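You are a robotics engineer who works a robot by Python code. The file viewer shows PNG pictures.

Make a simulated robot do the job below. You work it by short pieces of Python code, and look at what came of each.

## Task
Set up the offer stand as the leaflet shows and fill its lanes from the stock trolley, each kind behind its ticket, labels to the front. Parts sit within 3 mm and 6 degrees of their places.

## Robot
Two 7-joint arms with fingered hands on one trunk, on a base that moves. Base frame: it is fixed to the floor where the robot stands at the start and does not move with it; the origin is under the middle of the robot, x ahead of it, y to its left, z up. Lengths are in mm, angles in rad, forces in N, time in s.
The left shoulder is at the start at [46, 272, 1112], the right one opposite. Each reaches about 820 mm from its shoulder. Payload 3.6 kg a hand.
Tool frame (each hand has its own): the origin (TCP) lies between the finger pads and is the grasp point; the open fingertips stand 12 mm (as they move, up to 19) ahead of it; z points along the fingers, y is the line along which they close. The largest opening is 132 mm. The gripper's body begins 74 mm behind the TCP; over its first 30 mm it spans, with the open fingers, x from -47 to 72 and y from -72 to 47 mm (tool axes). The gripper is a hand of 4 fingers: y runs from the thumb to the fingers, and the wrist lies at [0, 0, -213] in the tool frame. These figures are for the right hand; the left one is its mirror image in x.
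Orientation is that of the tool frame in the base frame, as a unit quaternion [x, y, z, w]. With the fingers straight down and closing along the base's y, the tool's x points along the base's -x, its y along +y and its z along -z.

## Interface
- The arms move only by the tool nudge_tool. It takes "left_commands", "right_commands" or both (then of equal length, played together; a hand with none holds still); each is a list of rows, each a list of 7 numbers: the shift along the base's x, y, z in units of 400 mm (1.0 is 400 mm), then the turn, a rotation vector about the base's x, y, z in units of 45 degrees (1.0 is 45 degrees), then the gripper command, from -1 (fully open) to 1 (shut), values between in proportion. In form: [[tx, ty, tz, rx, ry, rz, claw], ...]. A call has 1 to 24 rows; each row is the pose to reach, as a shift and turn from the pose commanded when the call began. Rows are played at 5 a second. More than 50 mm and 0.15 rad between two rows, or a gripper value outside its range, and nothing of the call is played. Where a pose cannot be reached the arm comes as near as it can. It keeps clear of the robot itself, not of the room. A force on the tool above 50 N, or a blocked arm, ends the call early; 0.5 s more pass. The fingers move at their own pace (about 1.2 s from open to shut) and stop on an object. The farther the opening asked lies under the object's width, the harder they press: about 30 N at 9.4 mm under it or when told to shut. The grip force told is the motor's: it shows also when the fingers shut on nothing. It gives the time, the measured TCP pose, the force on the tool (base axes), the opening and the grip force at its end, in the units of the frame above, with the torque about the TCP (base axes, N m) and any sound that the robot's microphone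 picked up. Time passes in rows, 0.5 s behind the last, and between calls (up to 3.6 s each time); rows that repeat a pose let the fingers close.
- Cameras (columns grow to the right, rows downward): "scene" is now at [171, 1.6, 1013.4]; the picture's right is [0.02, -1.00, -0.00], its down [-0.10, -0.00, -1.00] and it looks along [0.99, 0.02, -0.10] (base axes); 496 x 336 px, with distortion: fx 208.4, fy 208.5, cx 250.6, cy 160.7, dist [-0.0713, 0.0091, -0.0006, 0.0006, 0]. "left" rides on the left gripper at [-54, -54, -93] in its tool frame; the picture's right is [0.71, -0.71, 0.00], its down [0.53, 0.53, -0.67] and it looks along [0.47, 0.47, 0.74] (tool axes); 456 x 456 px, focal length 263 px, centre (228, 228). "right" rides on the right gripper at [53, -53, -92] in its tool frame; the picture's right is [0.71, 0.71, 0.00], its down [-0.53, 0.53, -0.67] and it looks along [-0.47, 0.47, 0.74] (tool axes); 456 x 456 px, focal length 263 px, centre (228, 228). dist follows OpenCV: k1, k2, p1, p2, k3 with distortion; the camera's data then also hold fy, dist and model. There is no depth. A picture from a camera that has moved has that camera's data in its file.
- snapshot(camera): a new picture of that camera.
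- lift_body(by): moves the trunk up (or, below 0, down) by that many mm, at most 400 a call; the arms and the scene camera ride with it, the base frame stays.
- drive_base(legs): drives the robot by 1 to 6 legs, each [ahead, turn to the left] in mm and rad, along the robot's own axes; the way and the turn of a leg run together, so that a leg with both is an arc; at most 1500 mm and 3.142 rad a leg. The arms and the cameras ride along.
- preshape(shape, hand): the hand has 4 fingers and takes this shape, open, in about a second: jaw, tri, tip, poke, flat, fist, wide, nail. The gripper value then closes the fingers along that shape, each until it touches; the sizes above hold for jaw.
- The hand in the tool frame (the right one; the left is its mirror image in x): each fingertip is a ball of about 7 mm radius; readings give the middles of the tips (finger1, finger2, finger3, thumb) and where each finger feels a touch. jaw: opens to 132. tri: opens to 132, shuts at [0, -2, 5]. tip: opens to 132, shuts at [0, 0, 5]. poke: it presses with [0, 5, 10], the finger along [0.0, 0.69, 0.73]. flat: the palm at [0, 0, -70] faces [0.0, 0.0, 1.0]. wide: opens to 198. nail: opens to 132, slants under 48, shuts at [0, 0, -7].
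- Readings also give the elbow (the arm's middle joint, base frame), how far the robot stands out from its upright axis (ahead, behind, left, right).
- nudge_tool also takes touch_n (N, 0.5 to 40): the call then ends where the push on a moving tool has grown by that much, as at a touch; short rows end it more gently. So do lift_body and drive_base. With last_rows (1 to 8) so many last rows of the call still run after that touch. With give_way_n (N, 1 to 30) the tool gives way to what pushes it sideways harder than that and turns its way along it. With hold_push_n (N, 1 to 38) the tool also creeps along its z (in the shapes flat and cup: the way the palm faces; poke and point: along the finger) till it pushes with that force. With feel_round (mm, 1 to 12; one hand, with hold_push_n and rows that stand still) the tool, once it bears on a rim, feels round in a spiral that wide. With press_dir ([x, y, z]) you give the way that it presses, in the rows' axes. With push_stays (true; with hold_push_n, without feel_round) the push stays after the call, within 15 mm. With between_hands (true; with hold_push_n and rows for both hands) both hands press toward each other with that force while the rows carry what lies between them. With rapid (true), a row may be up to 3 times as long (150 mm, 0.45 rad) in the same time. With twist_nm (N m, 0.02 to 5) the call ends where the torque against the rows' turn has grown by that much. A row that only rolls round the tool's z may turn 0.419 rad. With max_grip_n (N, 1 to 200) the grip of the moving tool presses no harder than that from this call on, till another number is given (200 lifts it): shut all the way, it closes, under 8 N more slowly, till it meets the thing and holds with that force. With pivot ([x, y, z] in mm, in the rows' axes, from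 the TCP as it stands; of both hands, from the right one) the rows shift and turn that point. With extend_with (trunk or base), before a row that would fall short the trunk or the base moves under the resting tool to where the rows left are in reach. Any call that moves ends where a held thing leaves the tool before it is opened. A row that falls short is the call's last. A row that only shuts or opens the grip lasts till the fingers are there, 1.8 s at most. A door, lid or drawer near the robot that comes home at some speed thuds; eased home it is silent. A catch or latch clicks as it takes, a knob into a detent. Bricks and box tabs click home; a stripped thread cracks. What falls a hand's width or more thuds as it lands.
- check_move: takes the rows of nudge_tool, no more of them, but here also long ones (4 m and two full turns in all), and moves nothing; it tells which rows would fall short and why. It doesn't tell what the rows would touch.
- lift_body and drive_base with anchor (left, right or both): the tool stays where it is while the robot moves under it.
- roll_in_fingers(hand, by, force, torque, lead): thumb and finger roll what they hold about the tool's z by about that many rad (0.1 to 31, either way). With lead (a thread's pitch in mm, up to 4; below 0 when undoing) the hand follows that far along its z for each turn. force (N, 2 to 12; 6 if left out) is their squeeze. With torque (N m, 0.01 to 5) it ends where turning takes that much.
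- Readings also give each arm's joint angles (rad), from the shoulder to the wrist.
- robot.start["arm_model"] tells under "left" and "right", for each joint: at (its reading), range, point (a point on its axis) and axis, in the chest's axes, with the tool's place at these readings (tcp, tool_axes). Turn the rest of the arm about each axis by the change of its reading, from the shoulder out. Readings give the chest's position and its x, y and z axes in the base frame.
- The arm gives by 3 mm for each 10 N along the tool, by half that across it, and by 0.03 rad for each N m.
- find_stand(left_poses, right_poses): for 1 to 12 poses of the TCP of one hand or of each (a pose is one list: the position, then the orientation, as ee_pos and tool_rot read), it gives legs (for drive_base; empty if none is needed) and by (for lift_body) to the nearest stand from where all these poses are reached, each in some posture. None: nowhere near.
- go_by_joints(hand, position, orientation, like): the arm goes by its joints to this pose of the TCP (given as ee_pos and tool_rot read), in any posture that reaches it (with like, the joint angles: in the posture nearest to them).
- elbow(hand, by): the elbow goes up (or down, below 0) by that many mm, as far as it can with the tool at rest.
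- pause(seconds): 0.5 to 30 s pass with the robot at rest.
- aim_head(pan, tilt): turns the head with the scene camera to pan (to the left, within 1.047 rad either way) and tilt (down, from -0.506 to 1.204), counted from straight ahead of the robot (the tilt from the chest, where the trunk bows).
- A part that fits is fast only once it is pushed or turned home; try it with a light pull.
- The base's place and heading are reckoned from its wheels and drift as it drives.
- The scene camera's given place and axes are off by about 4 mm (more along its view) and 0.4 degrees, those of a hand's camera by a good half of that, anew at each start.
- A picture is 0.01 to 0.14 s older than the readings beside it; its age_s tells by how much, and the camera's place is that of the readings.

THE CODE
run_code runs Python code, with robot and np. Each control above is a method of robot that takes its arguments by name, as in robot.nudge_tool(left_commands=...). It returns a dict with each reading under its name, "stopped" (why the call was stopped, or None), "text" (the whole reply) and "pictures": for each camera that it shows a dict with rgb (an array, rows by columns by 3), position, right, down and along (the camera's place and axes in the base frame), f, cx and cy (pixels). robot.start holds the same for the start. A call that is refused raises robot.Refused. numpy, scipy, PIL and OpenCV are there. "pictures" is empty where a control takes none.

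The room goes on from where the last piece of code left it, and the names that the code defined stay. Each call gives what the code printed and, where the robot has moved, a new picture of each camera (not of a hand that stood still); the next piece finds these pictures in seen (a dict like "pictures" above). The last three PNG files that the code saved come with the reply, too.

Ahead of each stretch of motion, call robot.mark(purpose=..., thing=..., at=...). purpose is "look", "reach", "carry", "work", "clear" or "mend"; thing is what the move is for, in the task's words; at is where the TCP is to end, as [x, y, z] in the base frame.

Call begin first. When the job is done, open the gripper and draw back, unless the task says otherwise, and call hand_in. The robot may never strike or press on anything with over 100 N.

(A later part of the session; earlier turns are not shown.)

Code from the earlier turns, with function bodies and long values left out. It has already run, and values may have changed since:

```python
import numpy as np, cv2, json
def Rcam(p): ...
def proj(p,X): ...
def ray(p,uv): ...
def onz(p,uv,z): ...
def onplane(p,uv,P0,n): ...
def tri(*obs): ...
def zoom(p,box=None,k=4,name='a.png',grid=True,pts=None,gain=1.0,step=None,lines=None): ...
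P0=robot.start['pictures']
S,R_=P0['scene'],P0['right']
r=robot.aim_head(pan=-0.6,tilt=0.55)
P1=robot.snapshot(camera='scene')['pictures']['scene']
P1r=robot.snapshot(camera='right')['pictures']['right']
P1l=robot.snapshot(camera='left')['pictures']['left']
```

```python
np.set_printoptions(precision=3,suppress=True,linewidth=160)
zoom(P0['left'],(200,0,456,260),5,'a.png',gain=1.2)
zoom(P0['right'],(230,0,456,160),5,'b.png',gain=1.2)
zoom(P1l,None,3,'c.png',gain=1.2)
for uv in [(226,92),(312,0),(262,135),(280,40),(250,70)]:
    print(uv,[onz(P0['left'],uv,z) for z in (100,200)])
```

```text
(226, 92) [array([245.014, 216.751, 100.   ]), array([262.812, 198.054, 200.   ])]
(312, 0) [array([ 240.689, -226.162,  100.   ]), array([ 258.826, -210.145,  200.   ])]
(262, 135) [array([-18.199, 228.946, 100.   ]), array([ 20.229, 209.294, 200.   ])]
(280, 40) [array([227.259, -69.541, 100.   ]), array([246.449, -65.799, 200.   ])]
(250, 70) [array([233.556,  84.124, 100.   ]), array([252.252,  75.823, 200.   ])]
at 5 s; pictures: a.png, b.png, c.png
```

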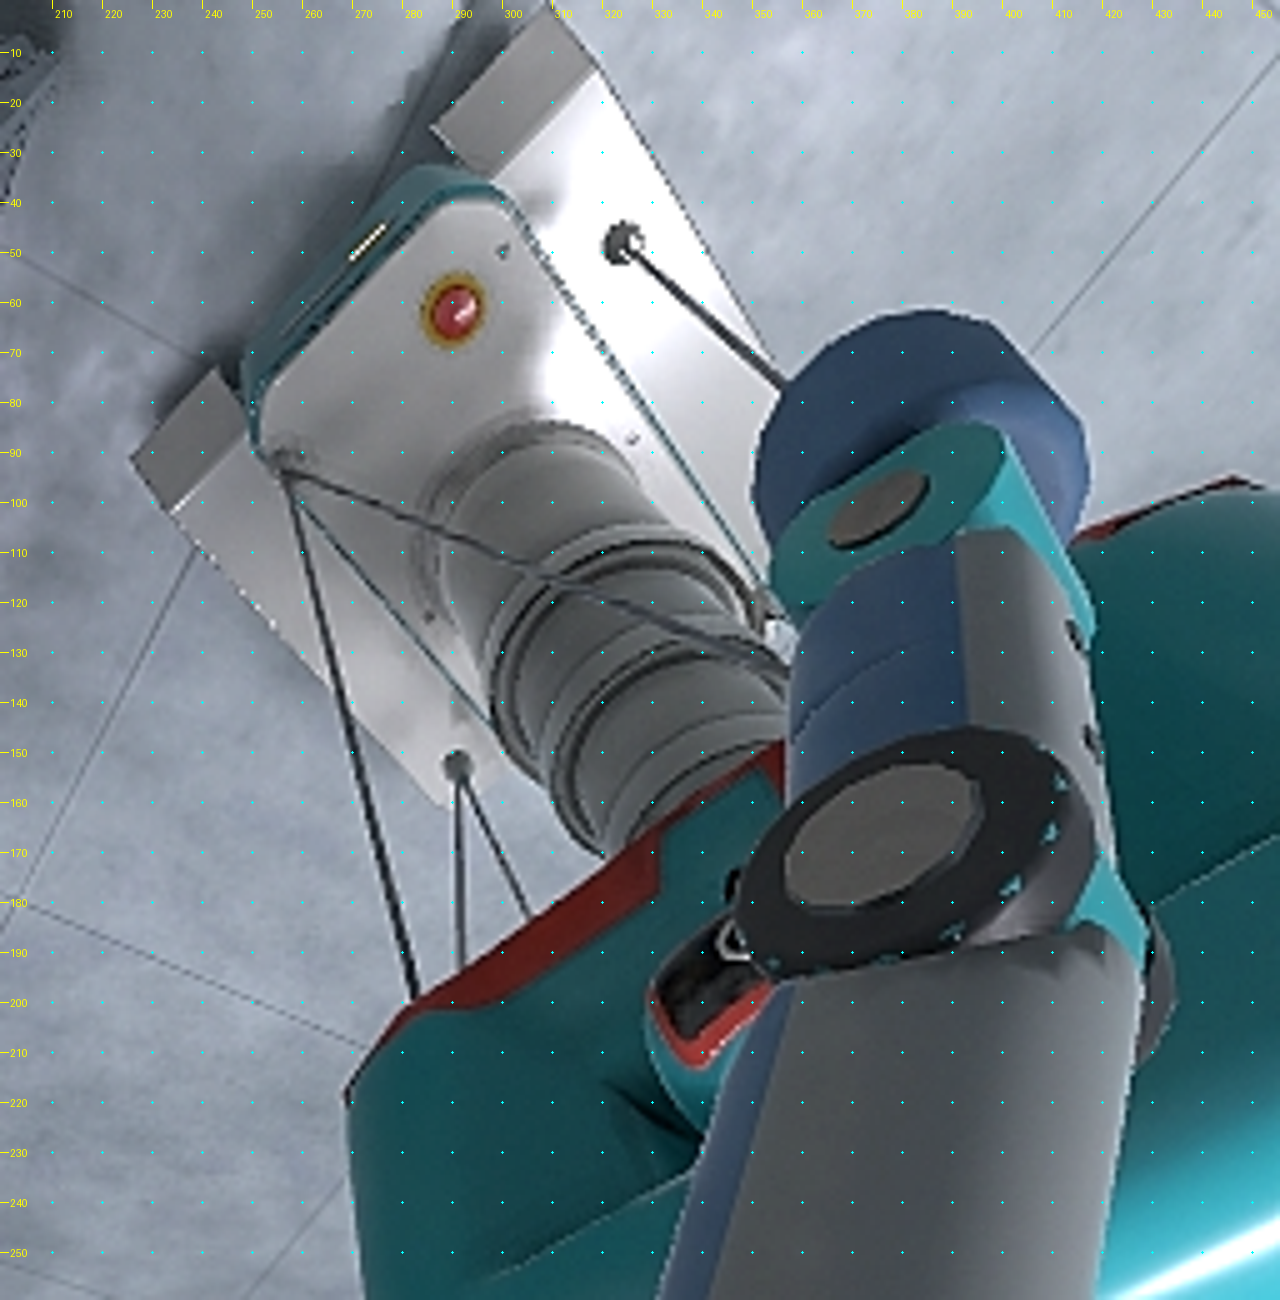

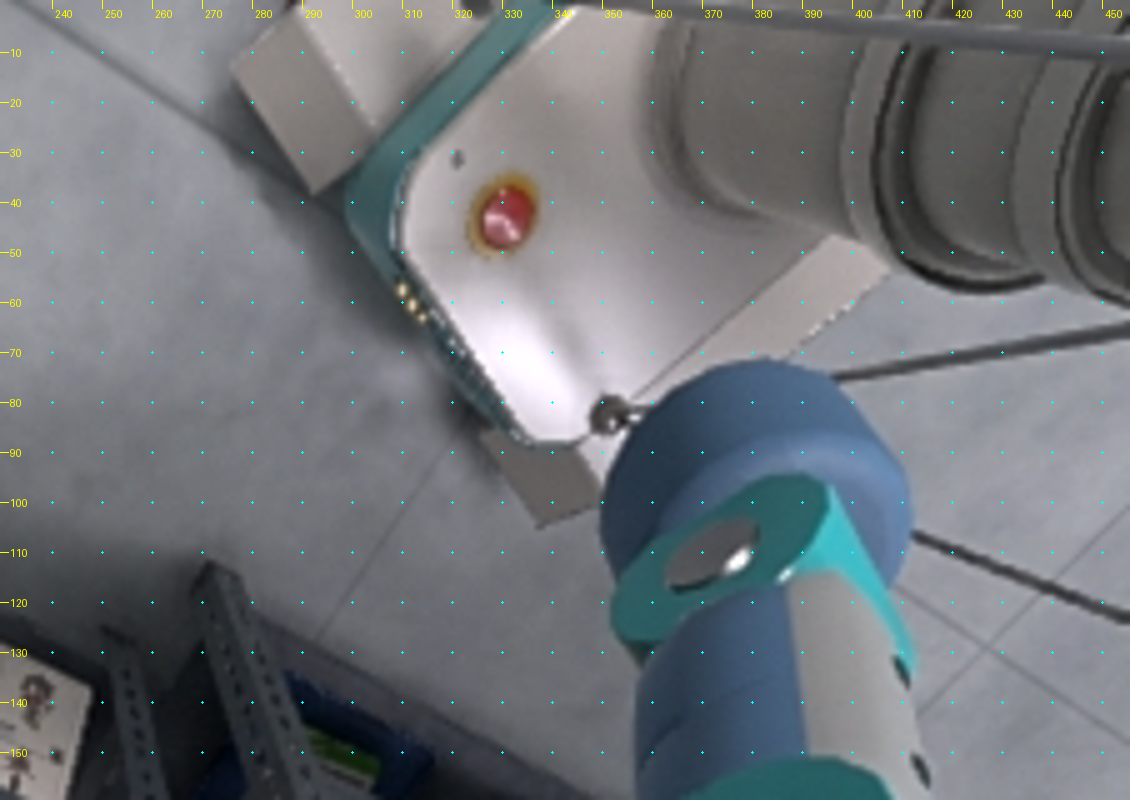

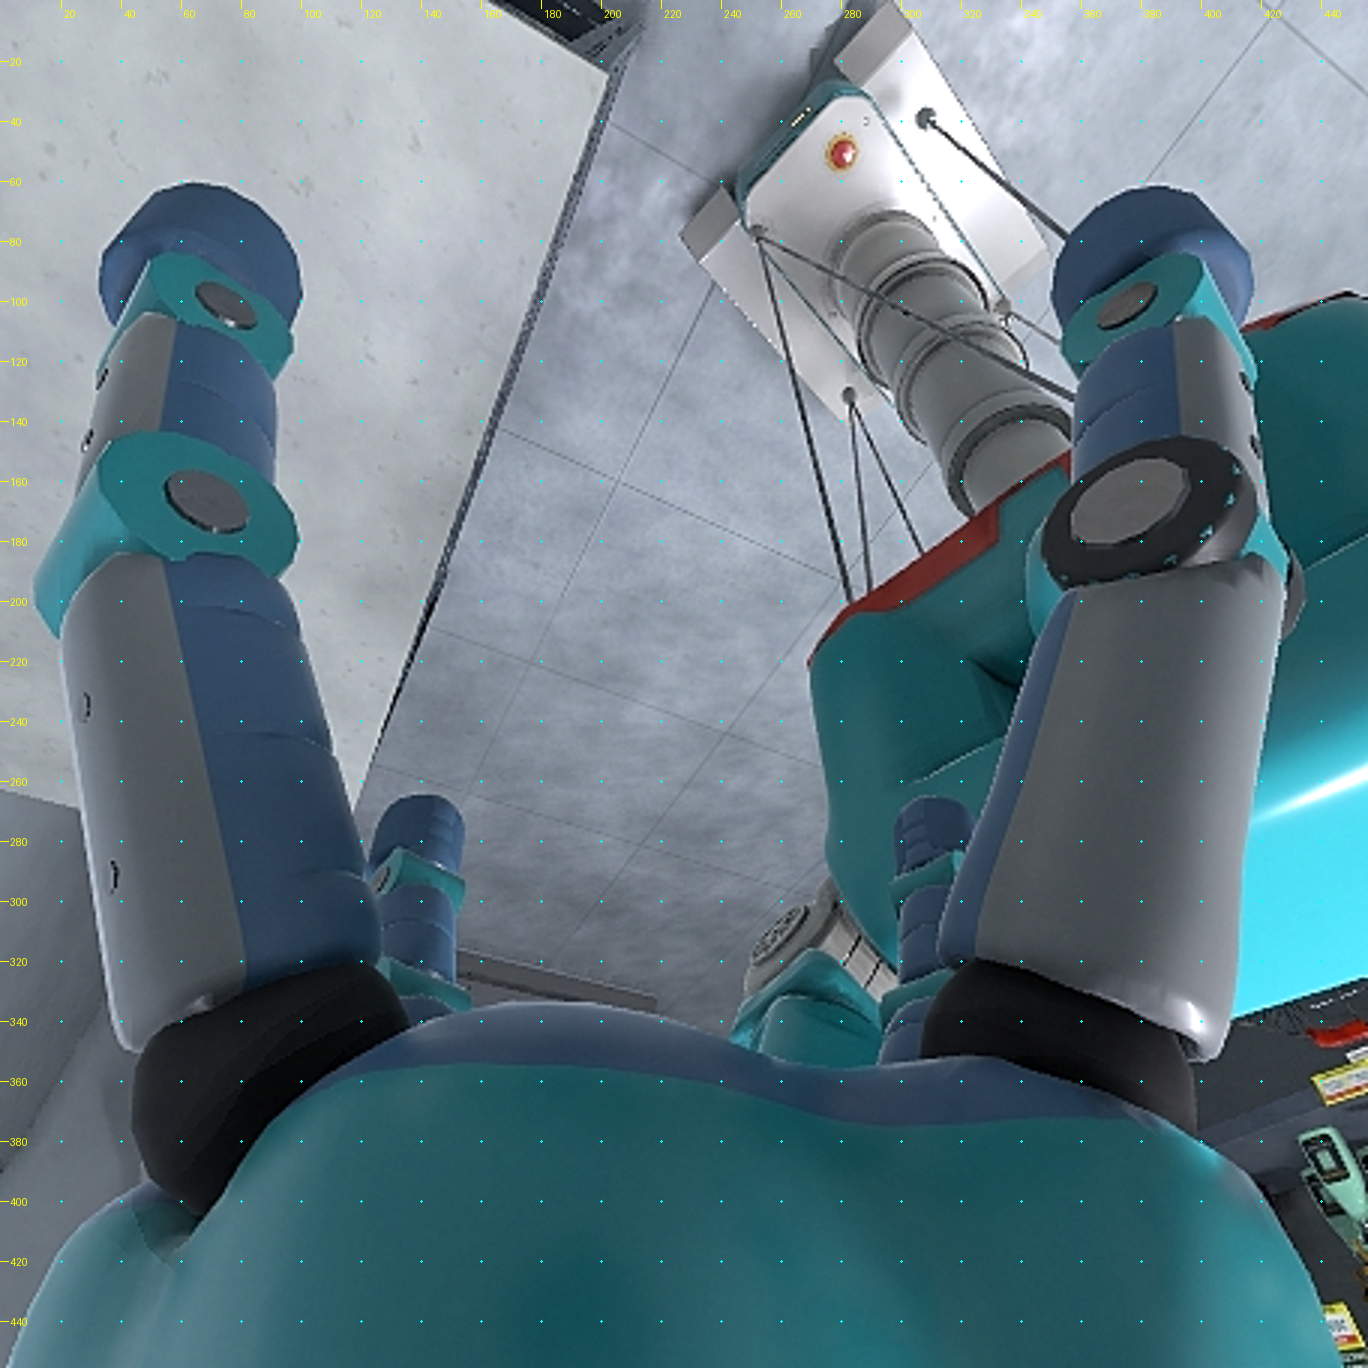

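```python
robot.mark(purpose="reach",thing="offer stand",at=[915,-790,1456])
r=robot.drive_base(legs=[[127,-1.27],[420,0],[283,1.571]])
print(r['text'])
r=robot.aim_head(pan=0.0,tilt=0.6)
P2=robot.snapshot(camera='scene')['pictures']['scene']
P2r=robot.snapshot(camera='right')['pictures']['right']
P2l=robot.snapshot(camera='left')['pictures']['left']
zoom(P2,None,3,'a.png',gain=1.3)
```

```text
clock: 15.0
left_ee_pos: [862.6, -460.1, 1533.6]
left_tool_rot: [-0.169, 0.986, -0.001, 0.0]
left_contact_force: [0.4, 0.8, -0.1]
left_ft_torque: [-0.02, -0.03, -0.02]
left_grip_width: 131.8
left_grasp_force: 0.1
left_shape: jaw
left_fingertips: [[-72.5, -0.8, 4.9], [0.4, 72.5, 5.0], [73.2, 0.5, 4.8], [0.2, -72.9, 5.3]]
left_joint angles: [2.55, 0.342, -2.068, 0.555, -0.391, 2.011, -0.874]
left_elbow: [624.7, -383.4, 1601.4]
right_ee_pos: [953.0, -808.8, 1456.5]
right_tool_rot: [-0.168, 0.986, 0.001, -0.001]
right_contact_force: [-0.5, 0.5, 0.3]
right_ft_torque: [0.0, 0.03, 0.0]
right_grip_width: 131.9
right_grasp_force: 0.0
right_shape: jaw
right_fingertips: [[71.9, -0.5, 4.7], [-0.1, 71.8, 5.8], [-71.3, 0.3, 4.4], [-0.2, -72.6, 5.5]]
right_joint angles: [2.159, 1.335, -1.431, 1.545, -0.967, 2.011, 2.351]
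right_elbow: [817.6, -1028.3, 1535.6]
trunk travel left (down, up): [-604.0, 72.0]
robot x, y, heading: [478.9, -633.1, 0.335]
stands out: [498.0, 252.0, 343.0, 556.0]
chest position: [481.5, -631.8, 1327.3]
chest axes: [[0.9435, 0.3313, -0.0016], [-0.3313, 0.9435, -0.0001], [0.0015, 0.0006, 1.0]]
head pan, tilt: [-0.6, 0.55]
cut short: leg 3
at 16 s; pictures: scene, right, left, a.png
```

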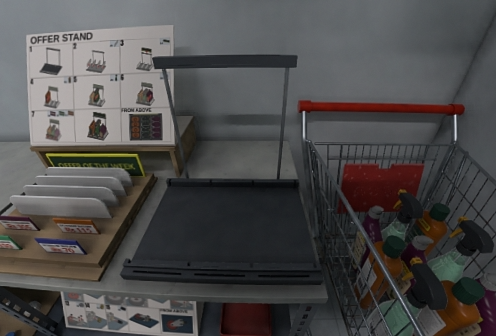

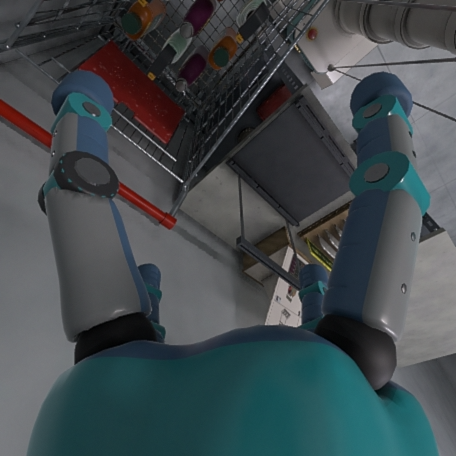

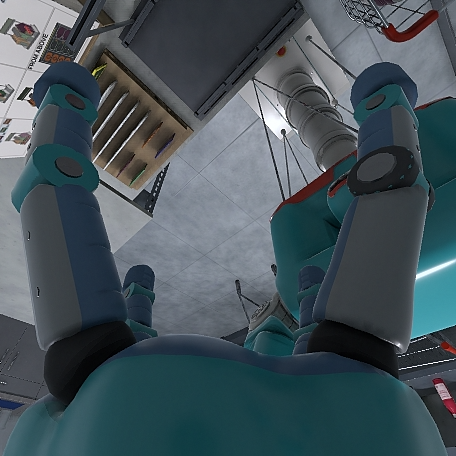

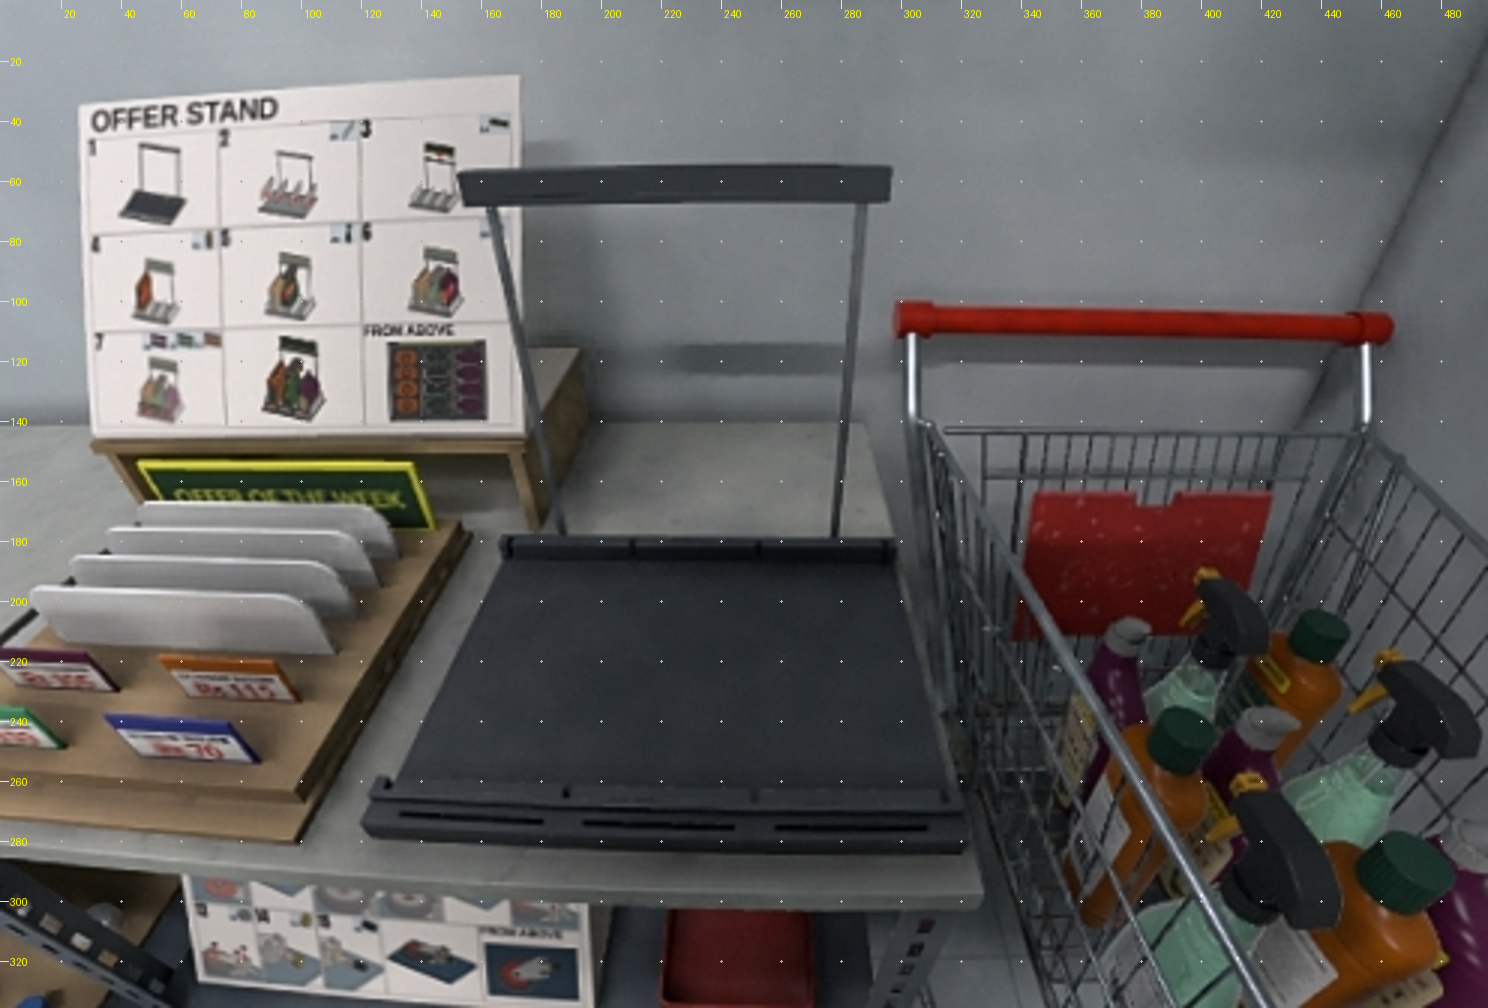

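```python
print(r['stopped'], r['text'][-300:])
print({k:v for k,v in P2.items() if k!='rgb'})
old={'handle L':(1272.1, -493.8, 1004.8),'handle R':(1416.2, -1004.4,  1008.),'barL':(968.7, -241.3, 1168.),'barR':(1051.1, -504.4, 1171.),'tFR':(807.7, -637.8,  850),'trayFR':(695.1, -258.2,  860.4),'leafTR':(1114.1, -176.4, 1217.2)}
for k,v in old.items(): print(k,proj(P2,v))
zoom(P2,(110,160,340,300),7,'a.png',gain=2.0)
zoom(P2l,(0,0,456,230),3,'b.png',gain=1.4)
zoom(P2r,(80,0,456,330),4,'c.png',gain=1.8)
```

```text
None 24.3, 1535.6]
trunk travel left (down, up): [-604.0, 72.0]
robot x, y, heading: [479.0, -633.2, 0.337]
stands out: [499.0, 250.0, 343.0, 557.0]
chest position: [483.0, -632.1, 1326.8]
chest axes: [[0.9431, 0.3326, -0.0022], [-0.3326, 0.9431, 0.0], [0.0021, 0.0007, 1.0]]
head pan, tilt: [-0.002, 0.6]
{'position': array([ 637.4, -576.7, 1220.6]), 'right': array([ 0.331, -0.944,  0.   ]), 'down': array([-0.533, -0.187, -0.825]), 'along': array([ 0.778,  0.273, -0.565]), 'f': 208.4, 'cx': 250.6, 'cy': 160.7, 'fy': 208.5, 'dist': array([-0.071,  0.009, -0.001,  0.001,  0.   ]), 'model': 'radial', 'age_s': 0.046}
handle L [[293.262 103.671]]
handle R [[460.252 109.817]]
barL [[141.199  56.866]]
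barR [[288.526  53.905]]
tFR [[320.747 299.813]]
trayFR [[ 87.806 280.34 ]]
leafTR [[159.694  25.632]]
at 16 s; pictures: a.png, b.png, c.png
```

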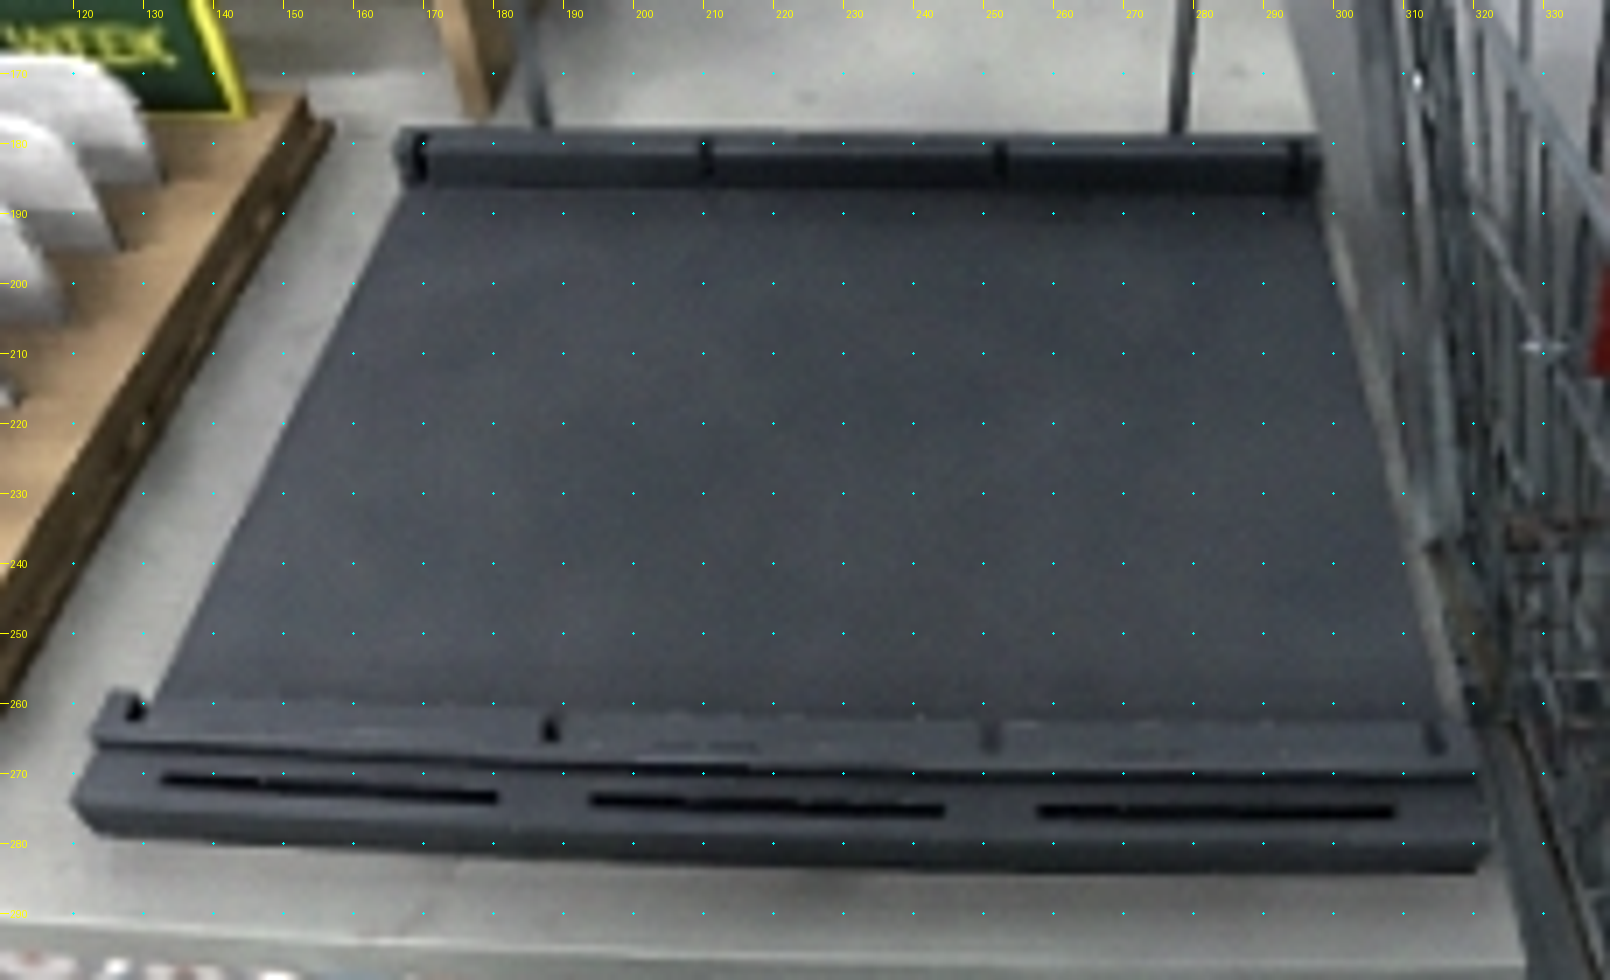

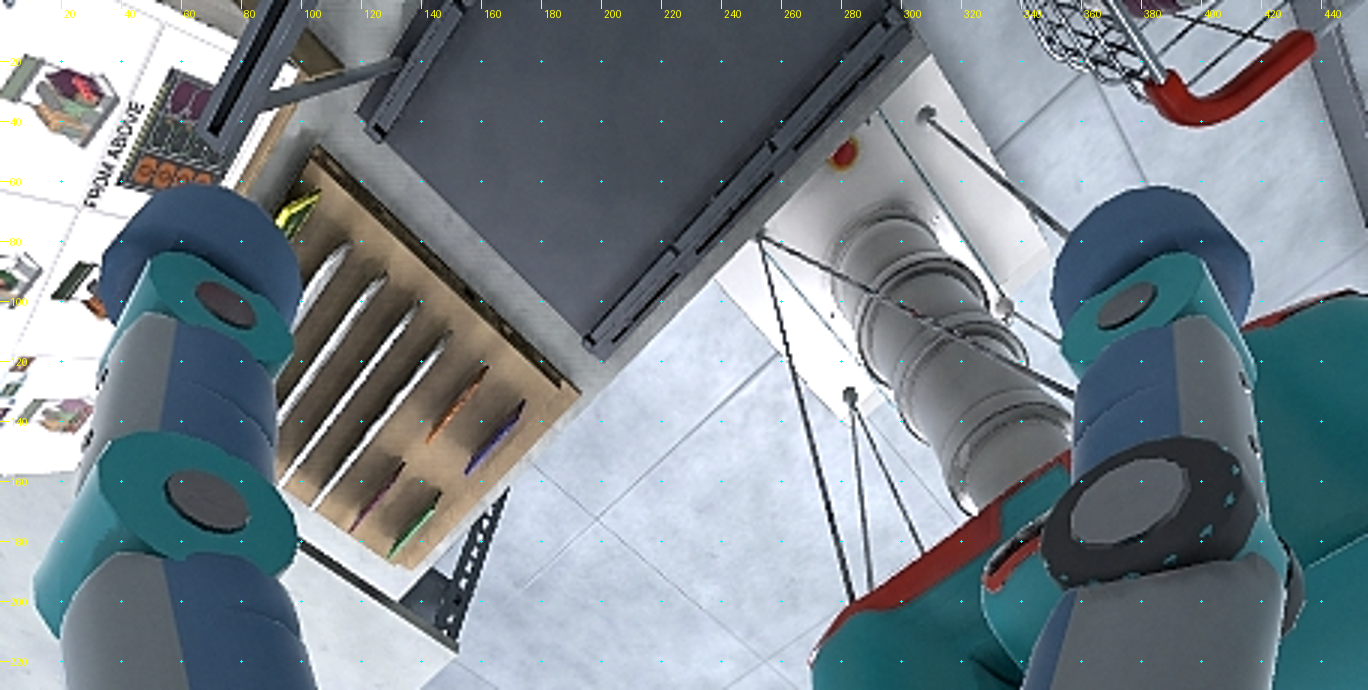

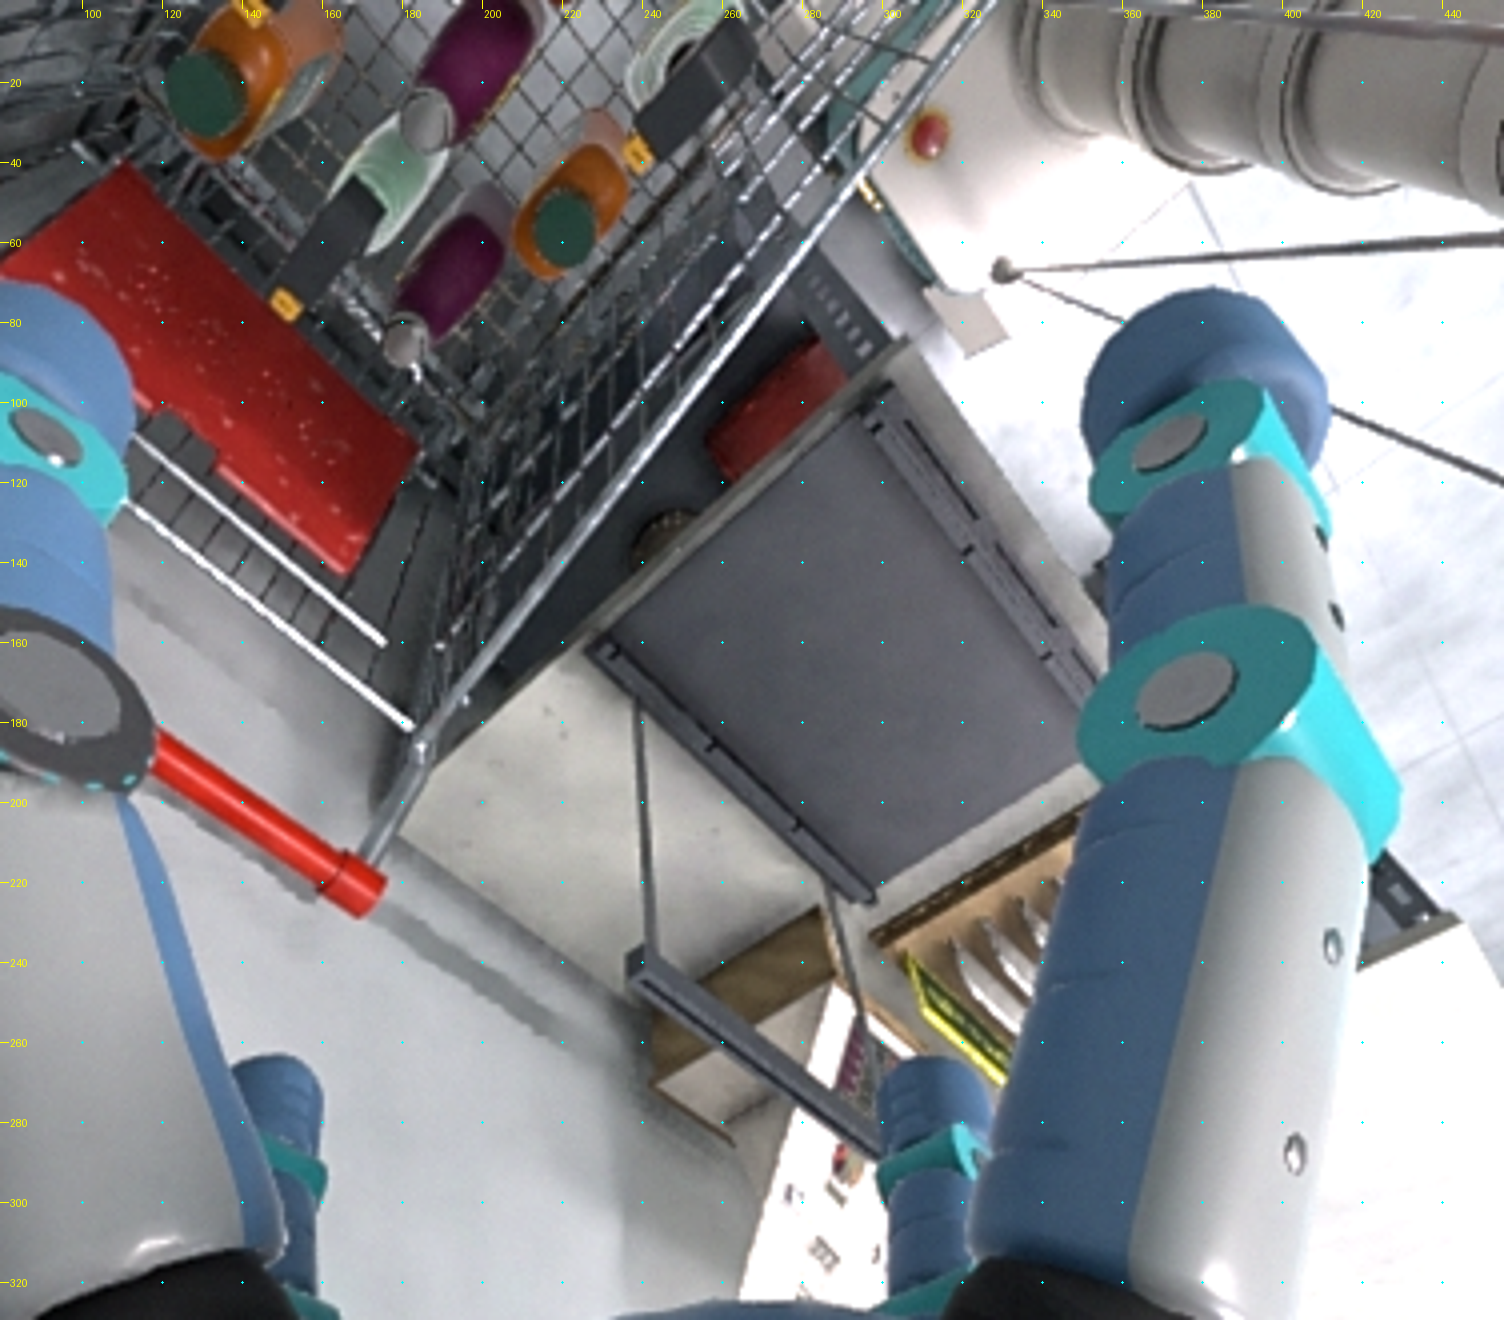

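```python
zoom(P2l,(90,0,320,200),7,'a.png',gain=1.5)
zoom(P2r,(210,70,370,240),9,'b.png',gain=1.8)
zoom(P2,(0,140,170,290),9,'c.png',gain=1.5)
```

```text
at 16 s; pictures: a.png, b.png, c.png
```

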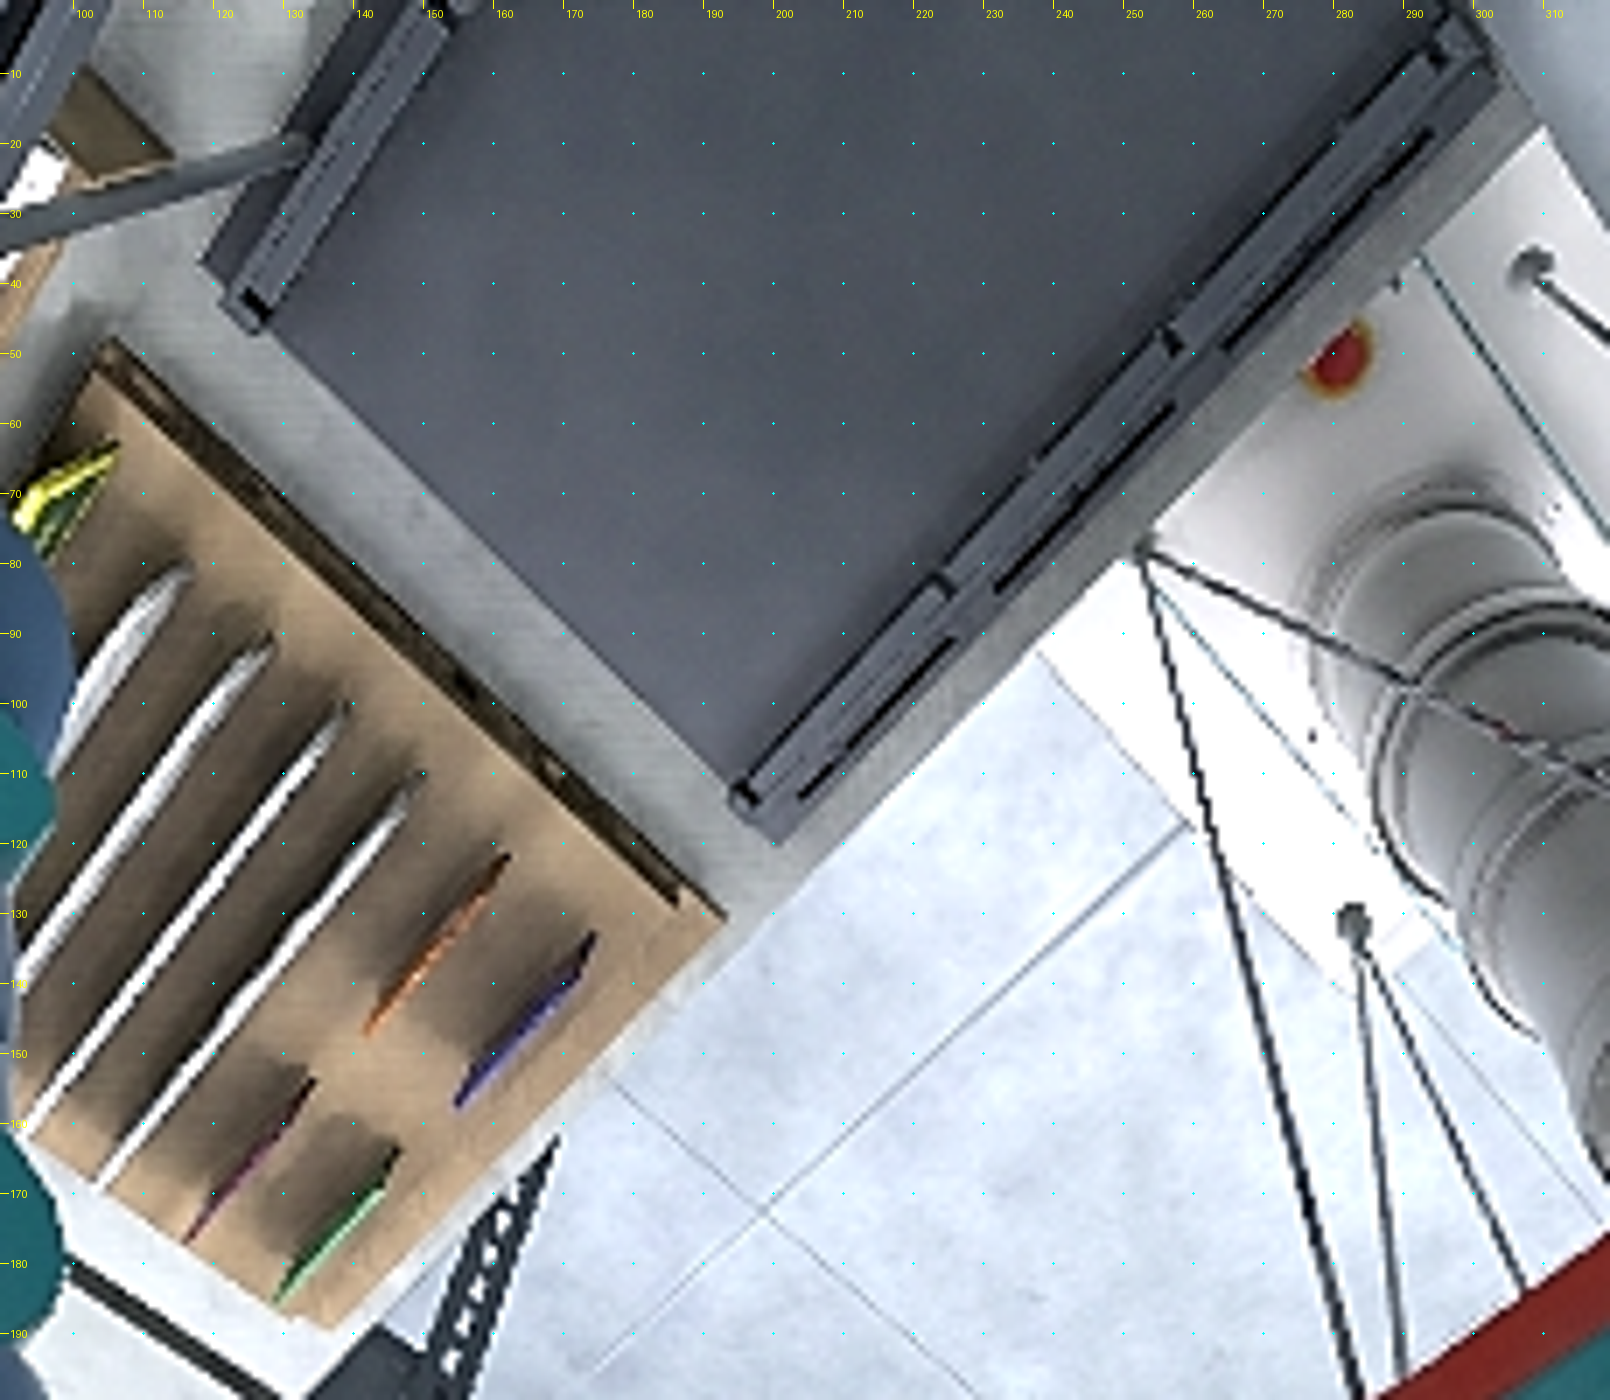

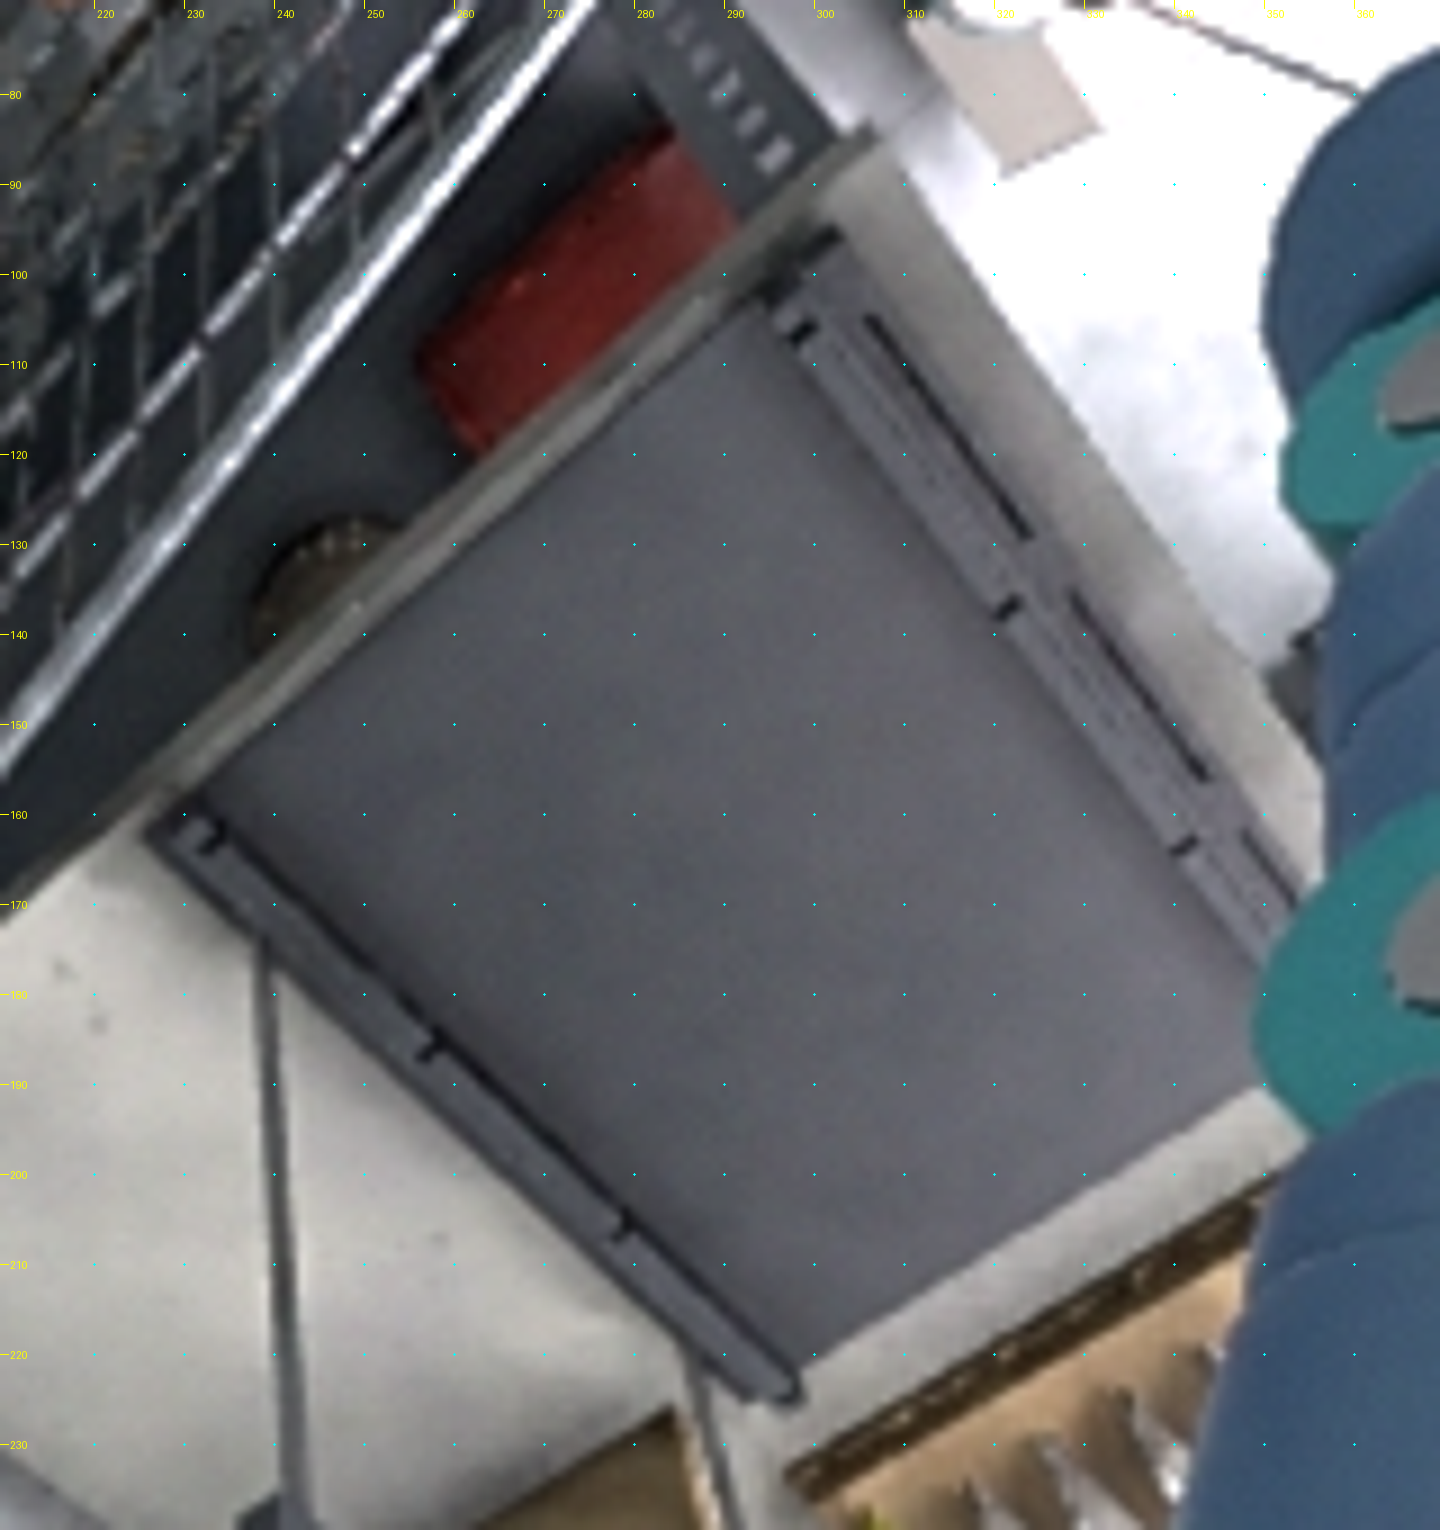

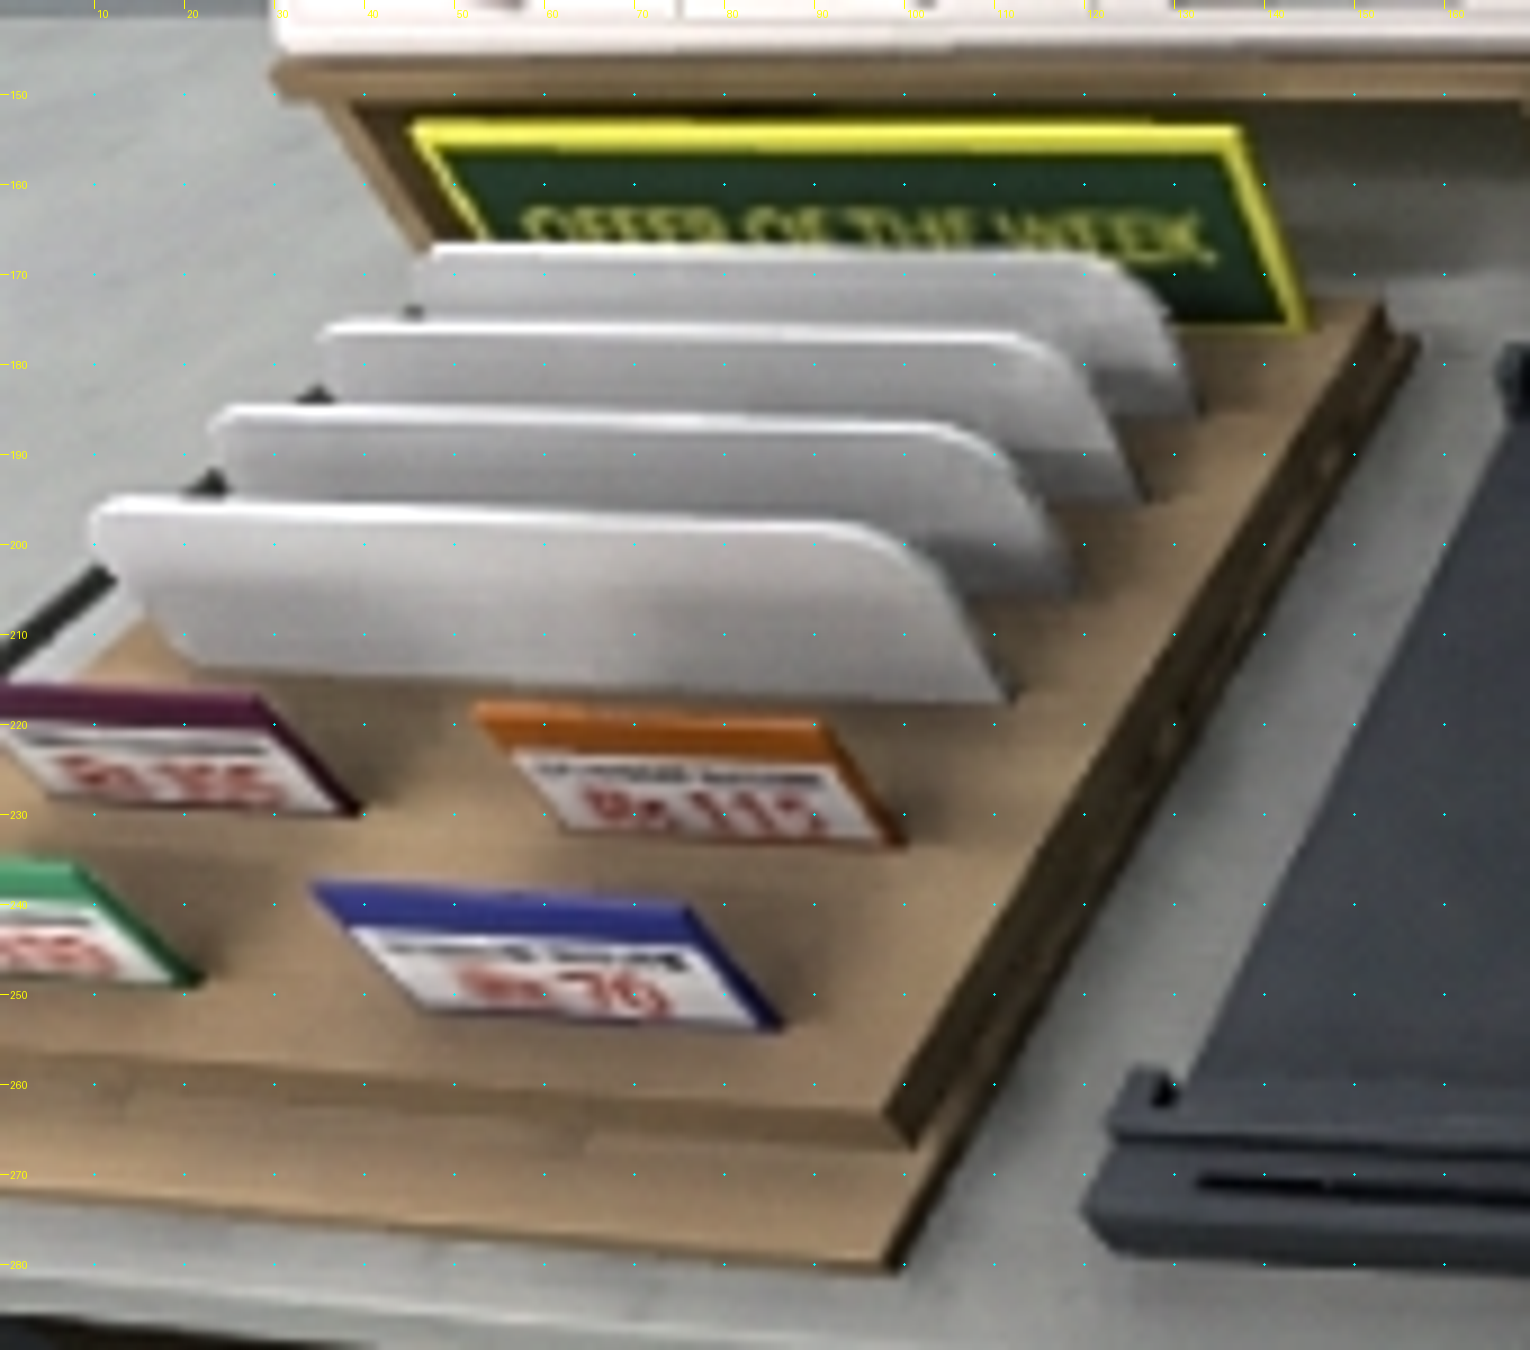

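```python
np.set_printoptions(precision=1,suppress=True,linewidth=160)
OBS={} # name -> list of (pic, uv)
def add(pic,d):
    for k,v in d.items(): OBS.setdefault(k,[]).append((pic,v))
add(P2,dict(F1=(128.8,260.8),F2=(188,263.7),F3=(251,265),F4=(314.5,265.3),B1=(169.5,180),B2=(210.3,180.3),B3=(252.4,180.5),B4=(294.4,180.8),
 T1L=(132.6,271),T1R=(180.5,273.5),T2L=(193.7,273.8),T2R=(244.5,275.4),T3L=(257.8,275.5),T3R=(308.7,275.6),
 trayFR=(99,277.5),trayTopFR=(97.8,263),trayTopBR=(153.3,173),blueTL=(34,237.8),blueBR=(86.5,253.7),orTL=(52,218),orBR=(100,233.5),D1BR=(112,217.3),D2BR=(119,206),D3BR=(126.5,195.2),D4BR=(133,185.5),signBR=(144.7,176.3),signTR=(137.3,153.8)))
add(P2l,dict(F1=(196,113),F2=(224,83),F3=(256.7,48.2),F4=(294.6,7),B1=(125.7,43),T1L=(203.7,113.5),T1R=(226,90.7),T2L=(231.7,84),T2R=(257.3,57),T3L=(264.5,49.5),T3R=(294,18.2),
 trayFR=(193,131),trayTopFR=(186,129),trayTopBR=(102.3,53),blueTL=(155,157.5),blueBR=(174.5,133),orTL=(141.7,147.3),orBR=(162,121.7),D1BR=(149.5,110),D2BR=(138.7,100.3),D3BR=(128,90.3),D4BR=(116.7,81),signBR=(106.3,63.3),signTR=(92.5,71)))
add(P2r,dict(F4=(298.5,106.3),F3=(321.5,137.2),F2=(341,163.7),B4=(233.3,162.7),B3=(257.3,186.2),B2=(278.8,205.8),T3R=(306,104.6),T3L=(324,129.4),T2R=(328.7,135.4),T2L=(344,156.3),T1R=(347.8,161.8)))
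PT={}
for k,o in OBS.items():
    if len(o)>1:
        X,e=tri(*o);PT[k]=X;print(k,X,e)
d=PT['T3R']-PT['T1L'];print(np.arctan2(d[0],-d[1]))
for i in '1234':
    d=PT['B'+i]-PT['F'+i];print(np.arctan2(d[1],d[0]),np.linalg.norm(d))
```

```text
F1 [ 746.9 -307.3  872.4] [[-0.5, 0.1], [0.1, -0.3]]
F2 [ 782.6 -409.1  869. ] [[0.0, 0.0], [-0.5, -1.4], [1.3, -0.4]]
F3 [ 816.6 -513.4  872.5] [[-0.6, -0.3], [-0.2, -1.7], [1.3, -0.6]]
F4 [ 850.7 -616.5  874.1] [[-1.3, -0.6], [0.3, -1.9], [1.3, -0.9]]
B1 [ 956.6 -240.3  877.2] [[-0.5, -0.0], [0.2, -0.6]]
B2 [ 992.8 -343.9  874.6] [[0.7, 0.7], [0.2, 0.8]]
B3 [1027.6 -445.6  876.1] [[0.3, 0.3], [0.1, 0.3]]
B4 [1060.  -548.   877.6] [[0.3, 0.3], [0.0, 0.4]]
T1L [ 735.6 -325.2  868.9] [[-0.5, 0.1], [0.1, -0.3]]
T1R [ 763.7 -405.6  867. ] [[-0.0, -0.1], [-0.5, -1.4], [1.4, -0.4]]
T2L [ 771.1 -426.4  865.9] [[-0.3, 0.2], [-0.3, -1.4], [1.1, -0.2]]
T2R [ 798.1 -508.2  868.1] [[-0.7, -0.5], [-0.2, -1.4], [1.2, -0.7]]
T3L [ 805.4 -529.4  868. ] [[-0.7, -0.4], [-0.2, -1.7], [1.4, -0.8]]
T3R [ 832.2 -610.2  868.9] [[-1.0, -0.5], [0.1, -1.9], [1.5, -0.9]]
trayFR [ 705.  -272.   861.9] [[-1.4, 0.2], [0.2, -0.7]]
trayTopFR [ 721.5 -259.7  874.7] [[-0.5, 0.1], [0.1, -0.3]]
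trayTopBR [ 965.9 -177.6  877.1] [[-0.9, -0.0], [0.3, -1.1]]
blueTL [ 700.1 -146.2  916. ] [[-0.1, 0.0], [0.0, -0.0]]
blueBR [ 726.2 -223.8  875.2] [[-0.6, 0.1], [0.1, -0.4]]
orTL [ 742.5 -131.4  916.8] [[-0.2, 0.0], [0.0, -0.1]]
orBR [ 768.6 -210.1  875.9] [[-0.5, 0.1], [0.1, -0.3]]
D1BR [ 809.5 -197.6  875. ] [[-0.6, 0.0], [0.1, -0.5]]
D2BR [ 841.4 -185.6  874.2] [[-0.1, 0.0], [0.0, -0.1]]
D3BR [ 873.4 -177.1  876.7] [[-0.1, 0.0], [0.1, -0.1]]
D4BR [ 903.8 -167.8  879.9] [[-0.6, -0.0], [0.1, -0.6]]
signBR [ 944.3 -170.6  879.9] [[-0.2, -0.0], [0.1, -0.2]]
signTR [ 947.3 -164.3  947.9] [[-1.7, -0.1], [0.4, -1.8]]
0.3266019605417738
0.30941827870101074 220.25873383630974
0.3009223315369457 220.108642620355
0.31114342312392823 221.709412585736
0.3161421731920373 220.24119214374764
at 16 s; pictures: none, as the robot has not moved
```

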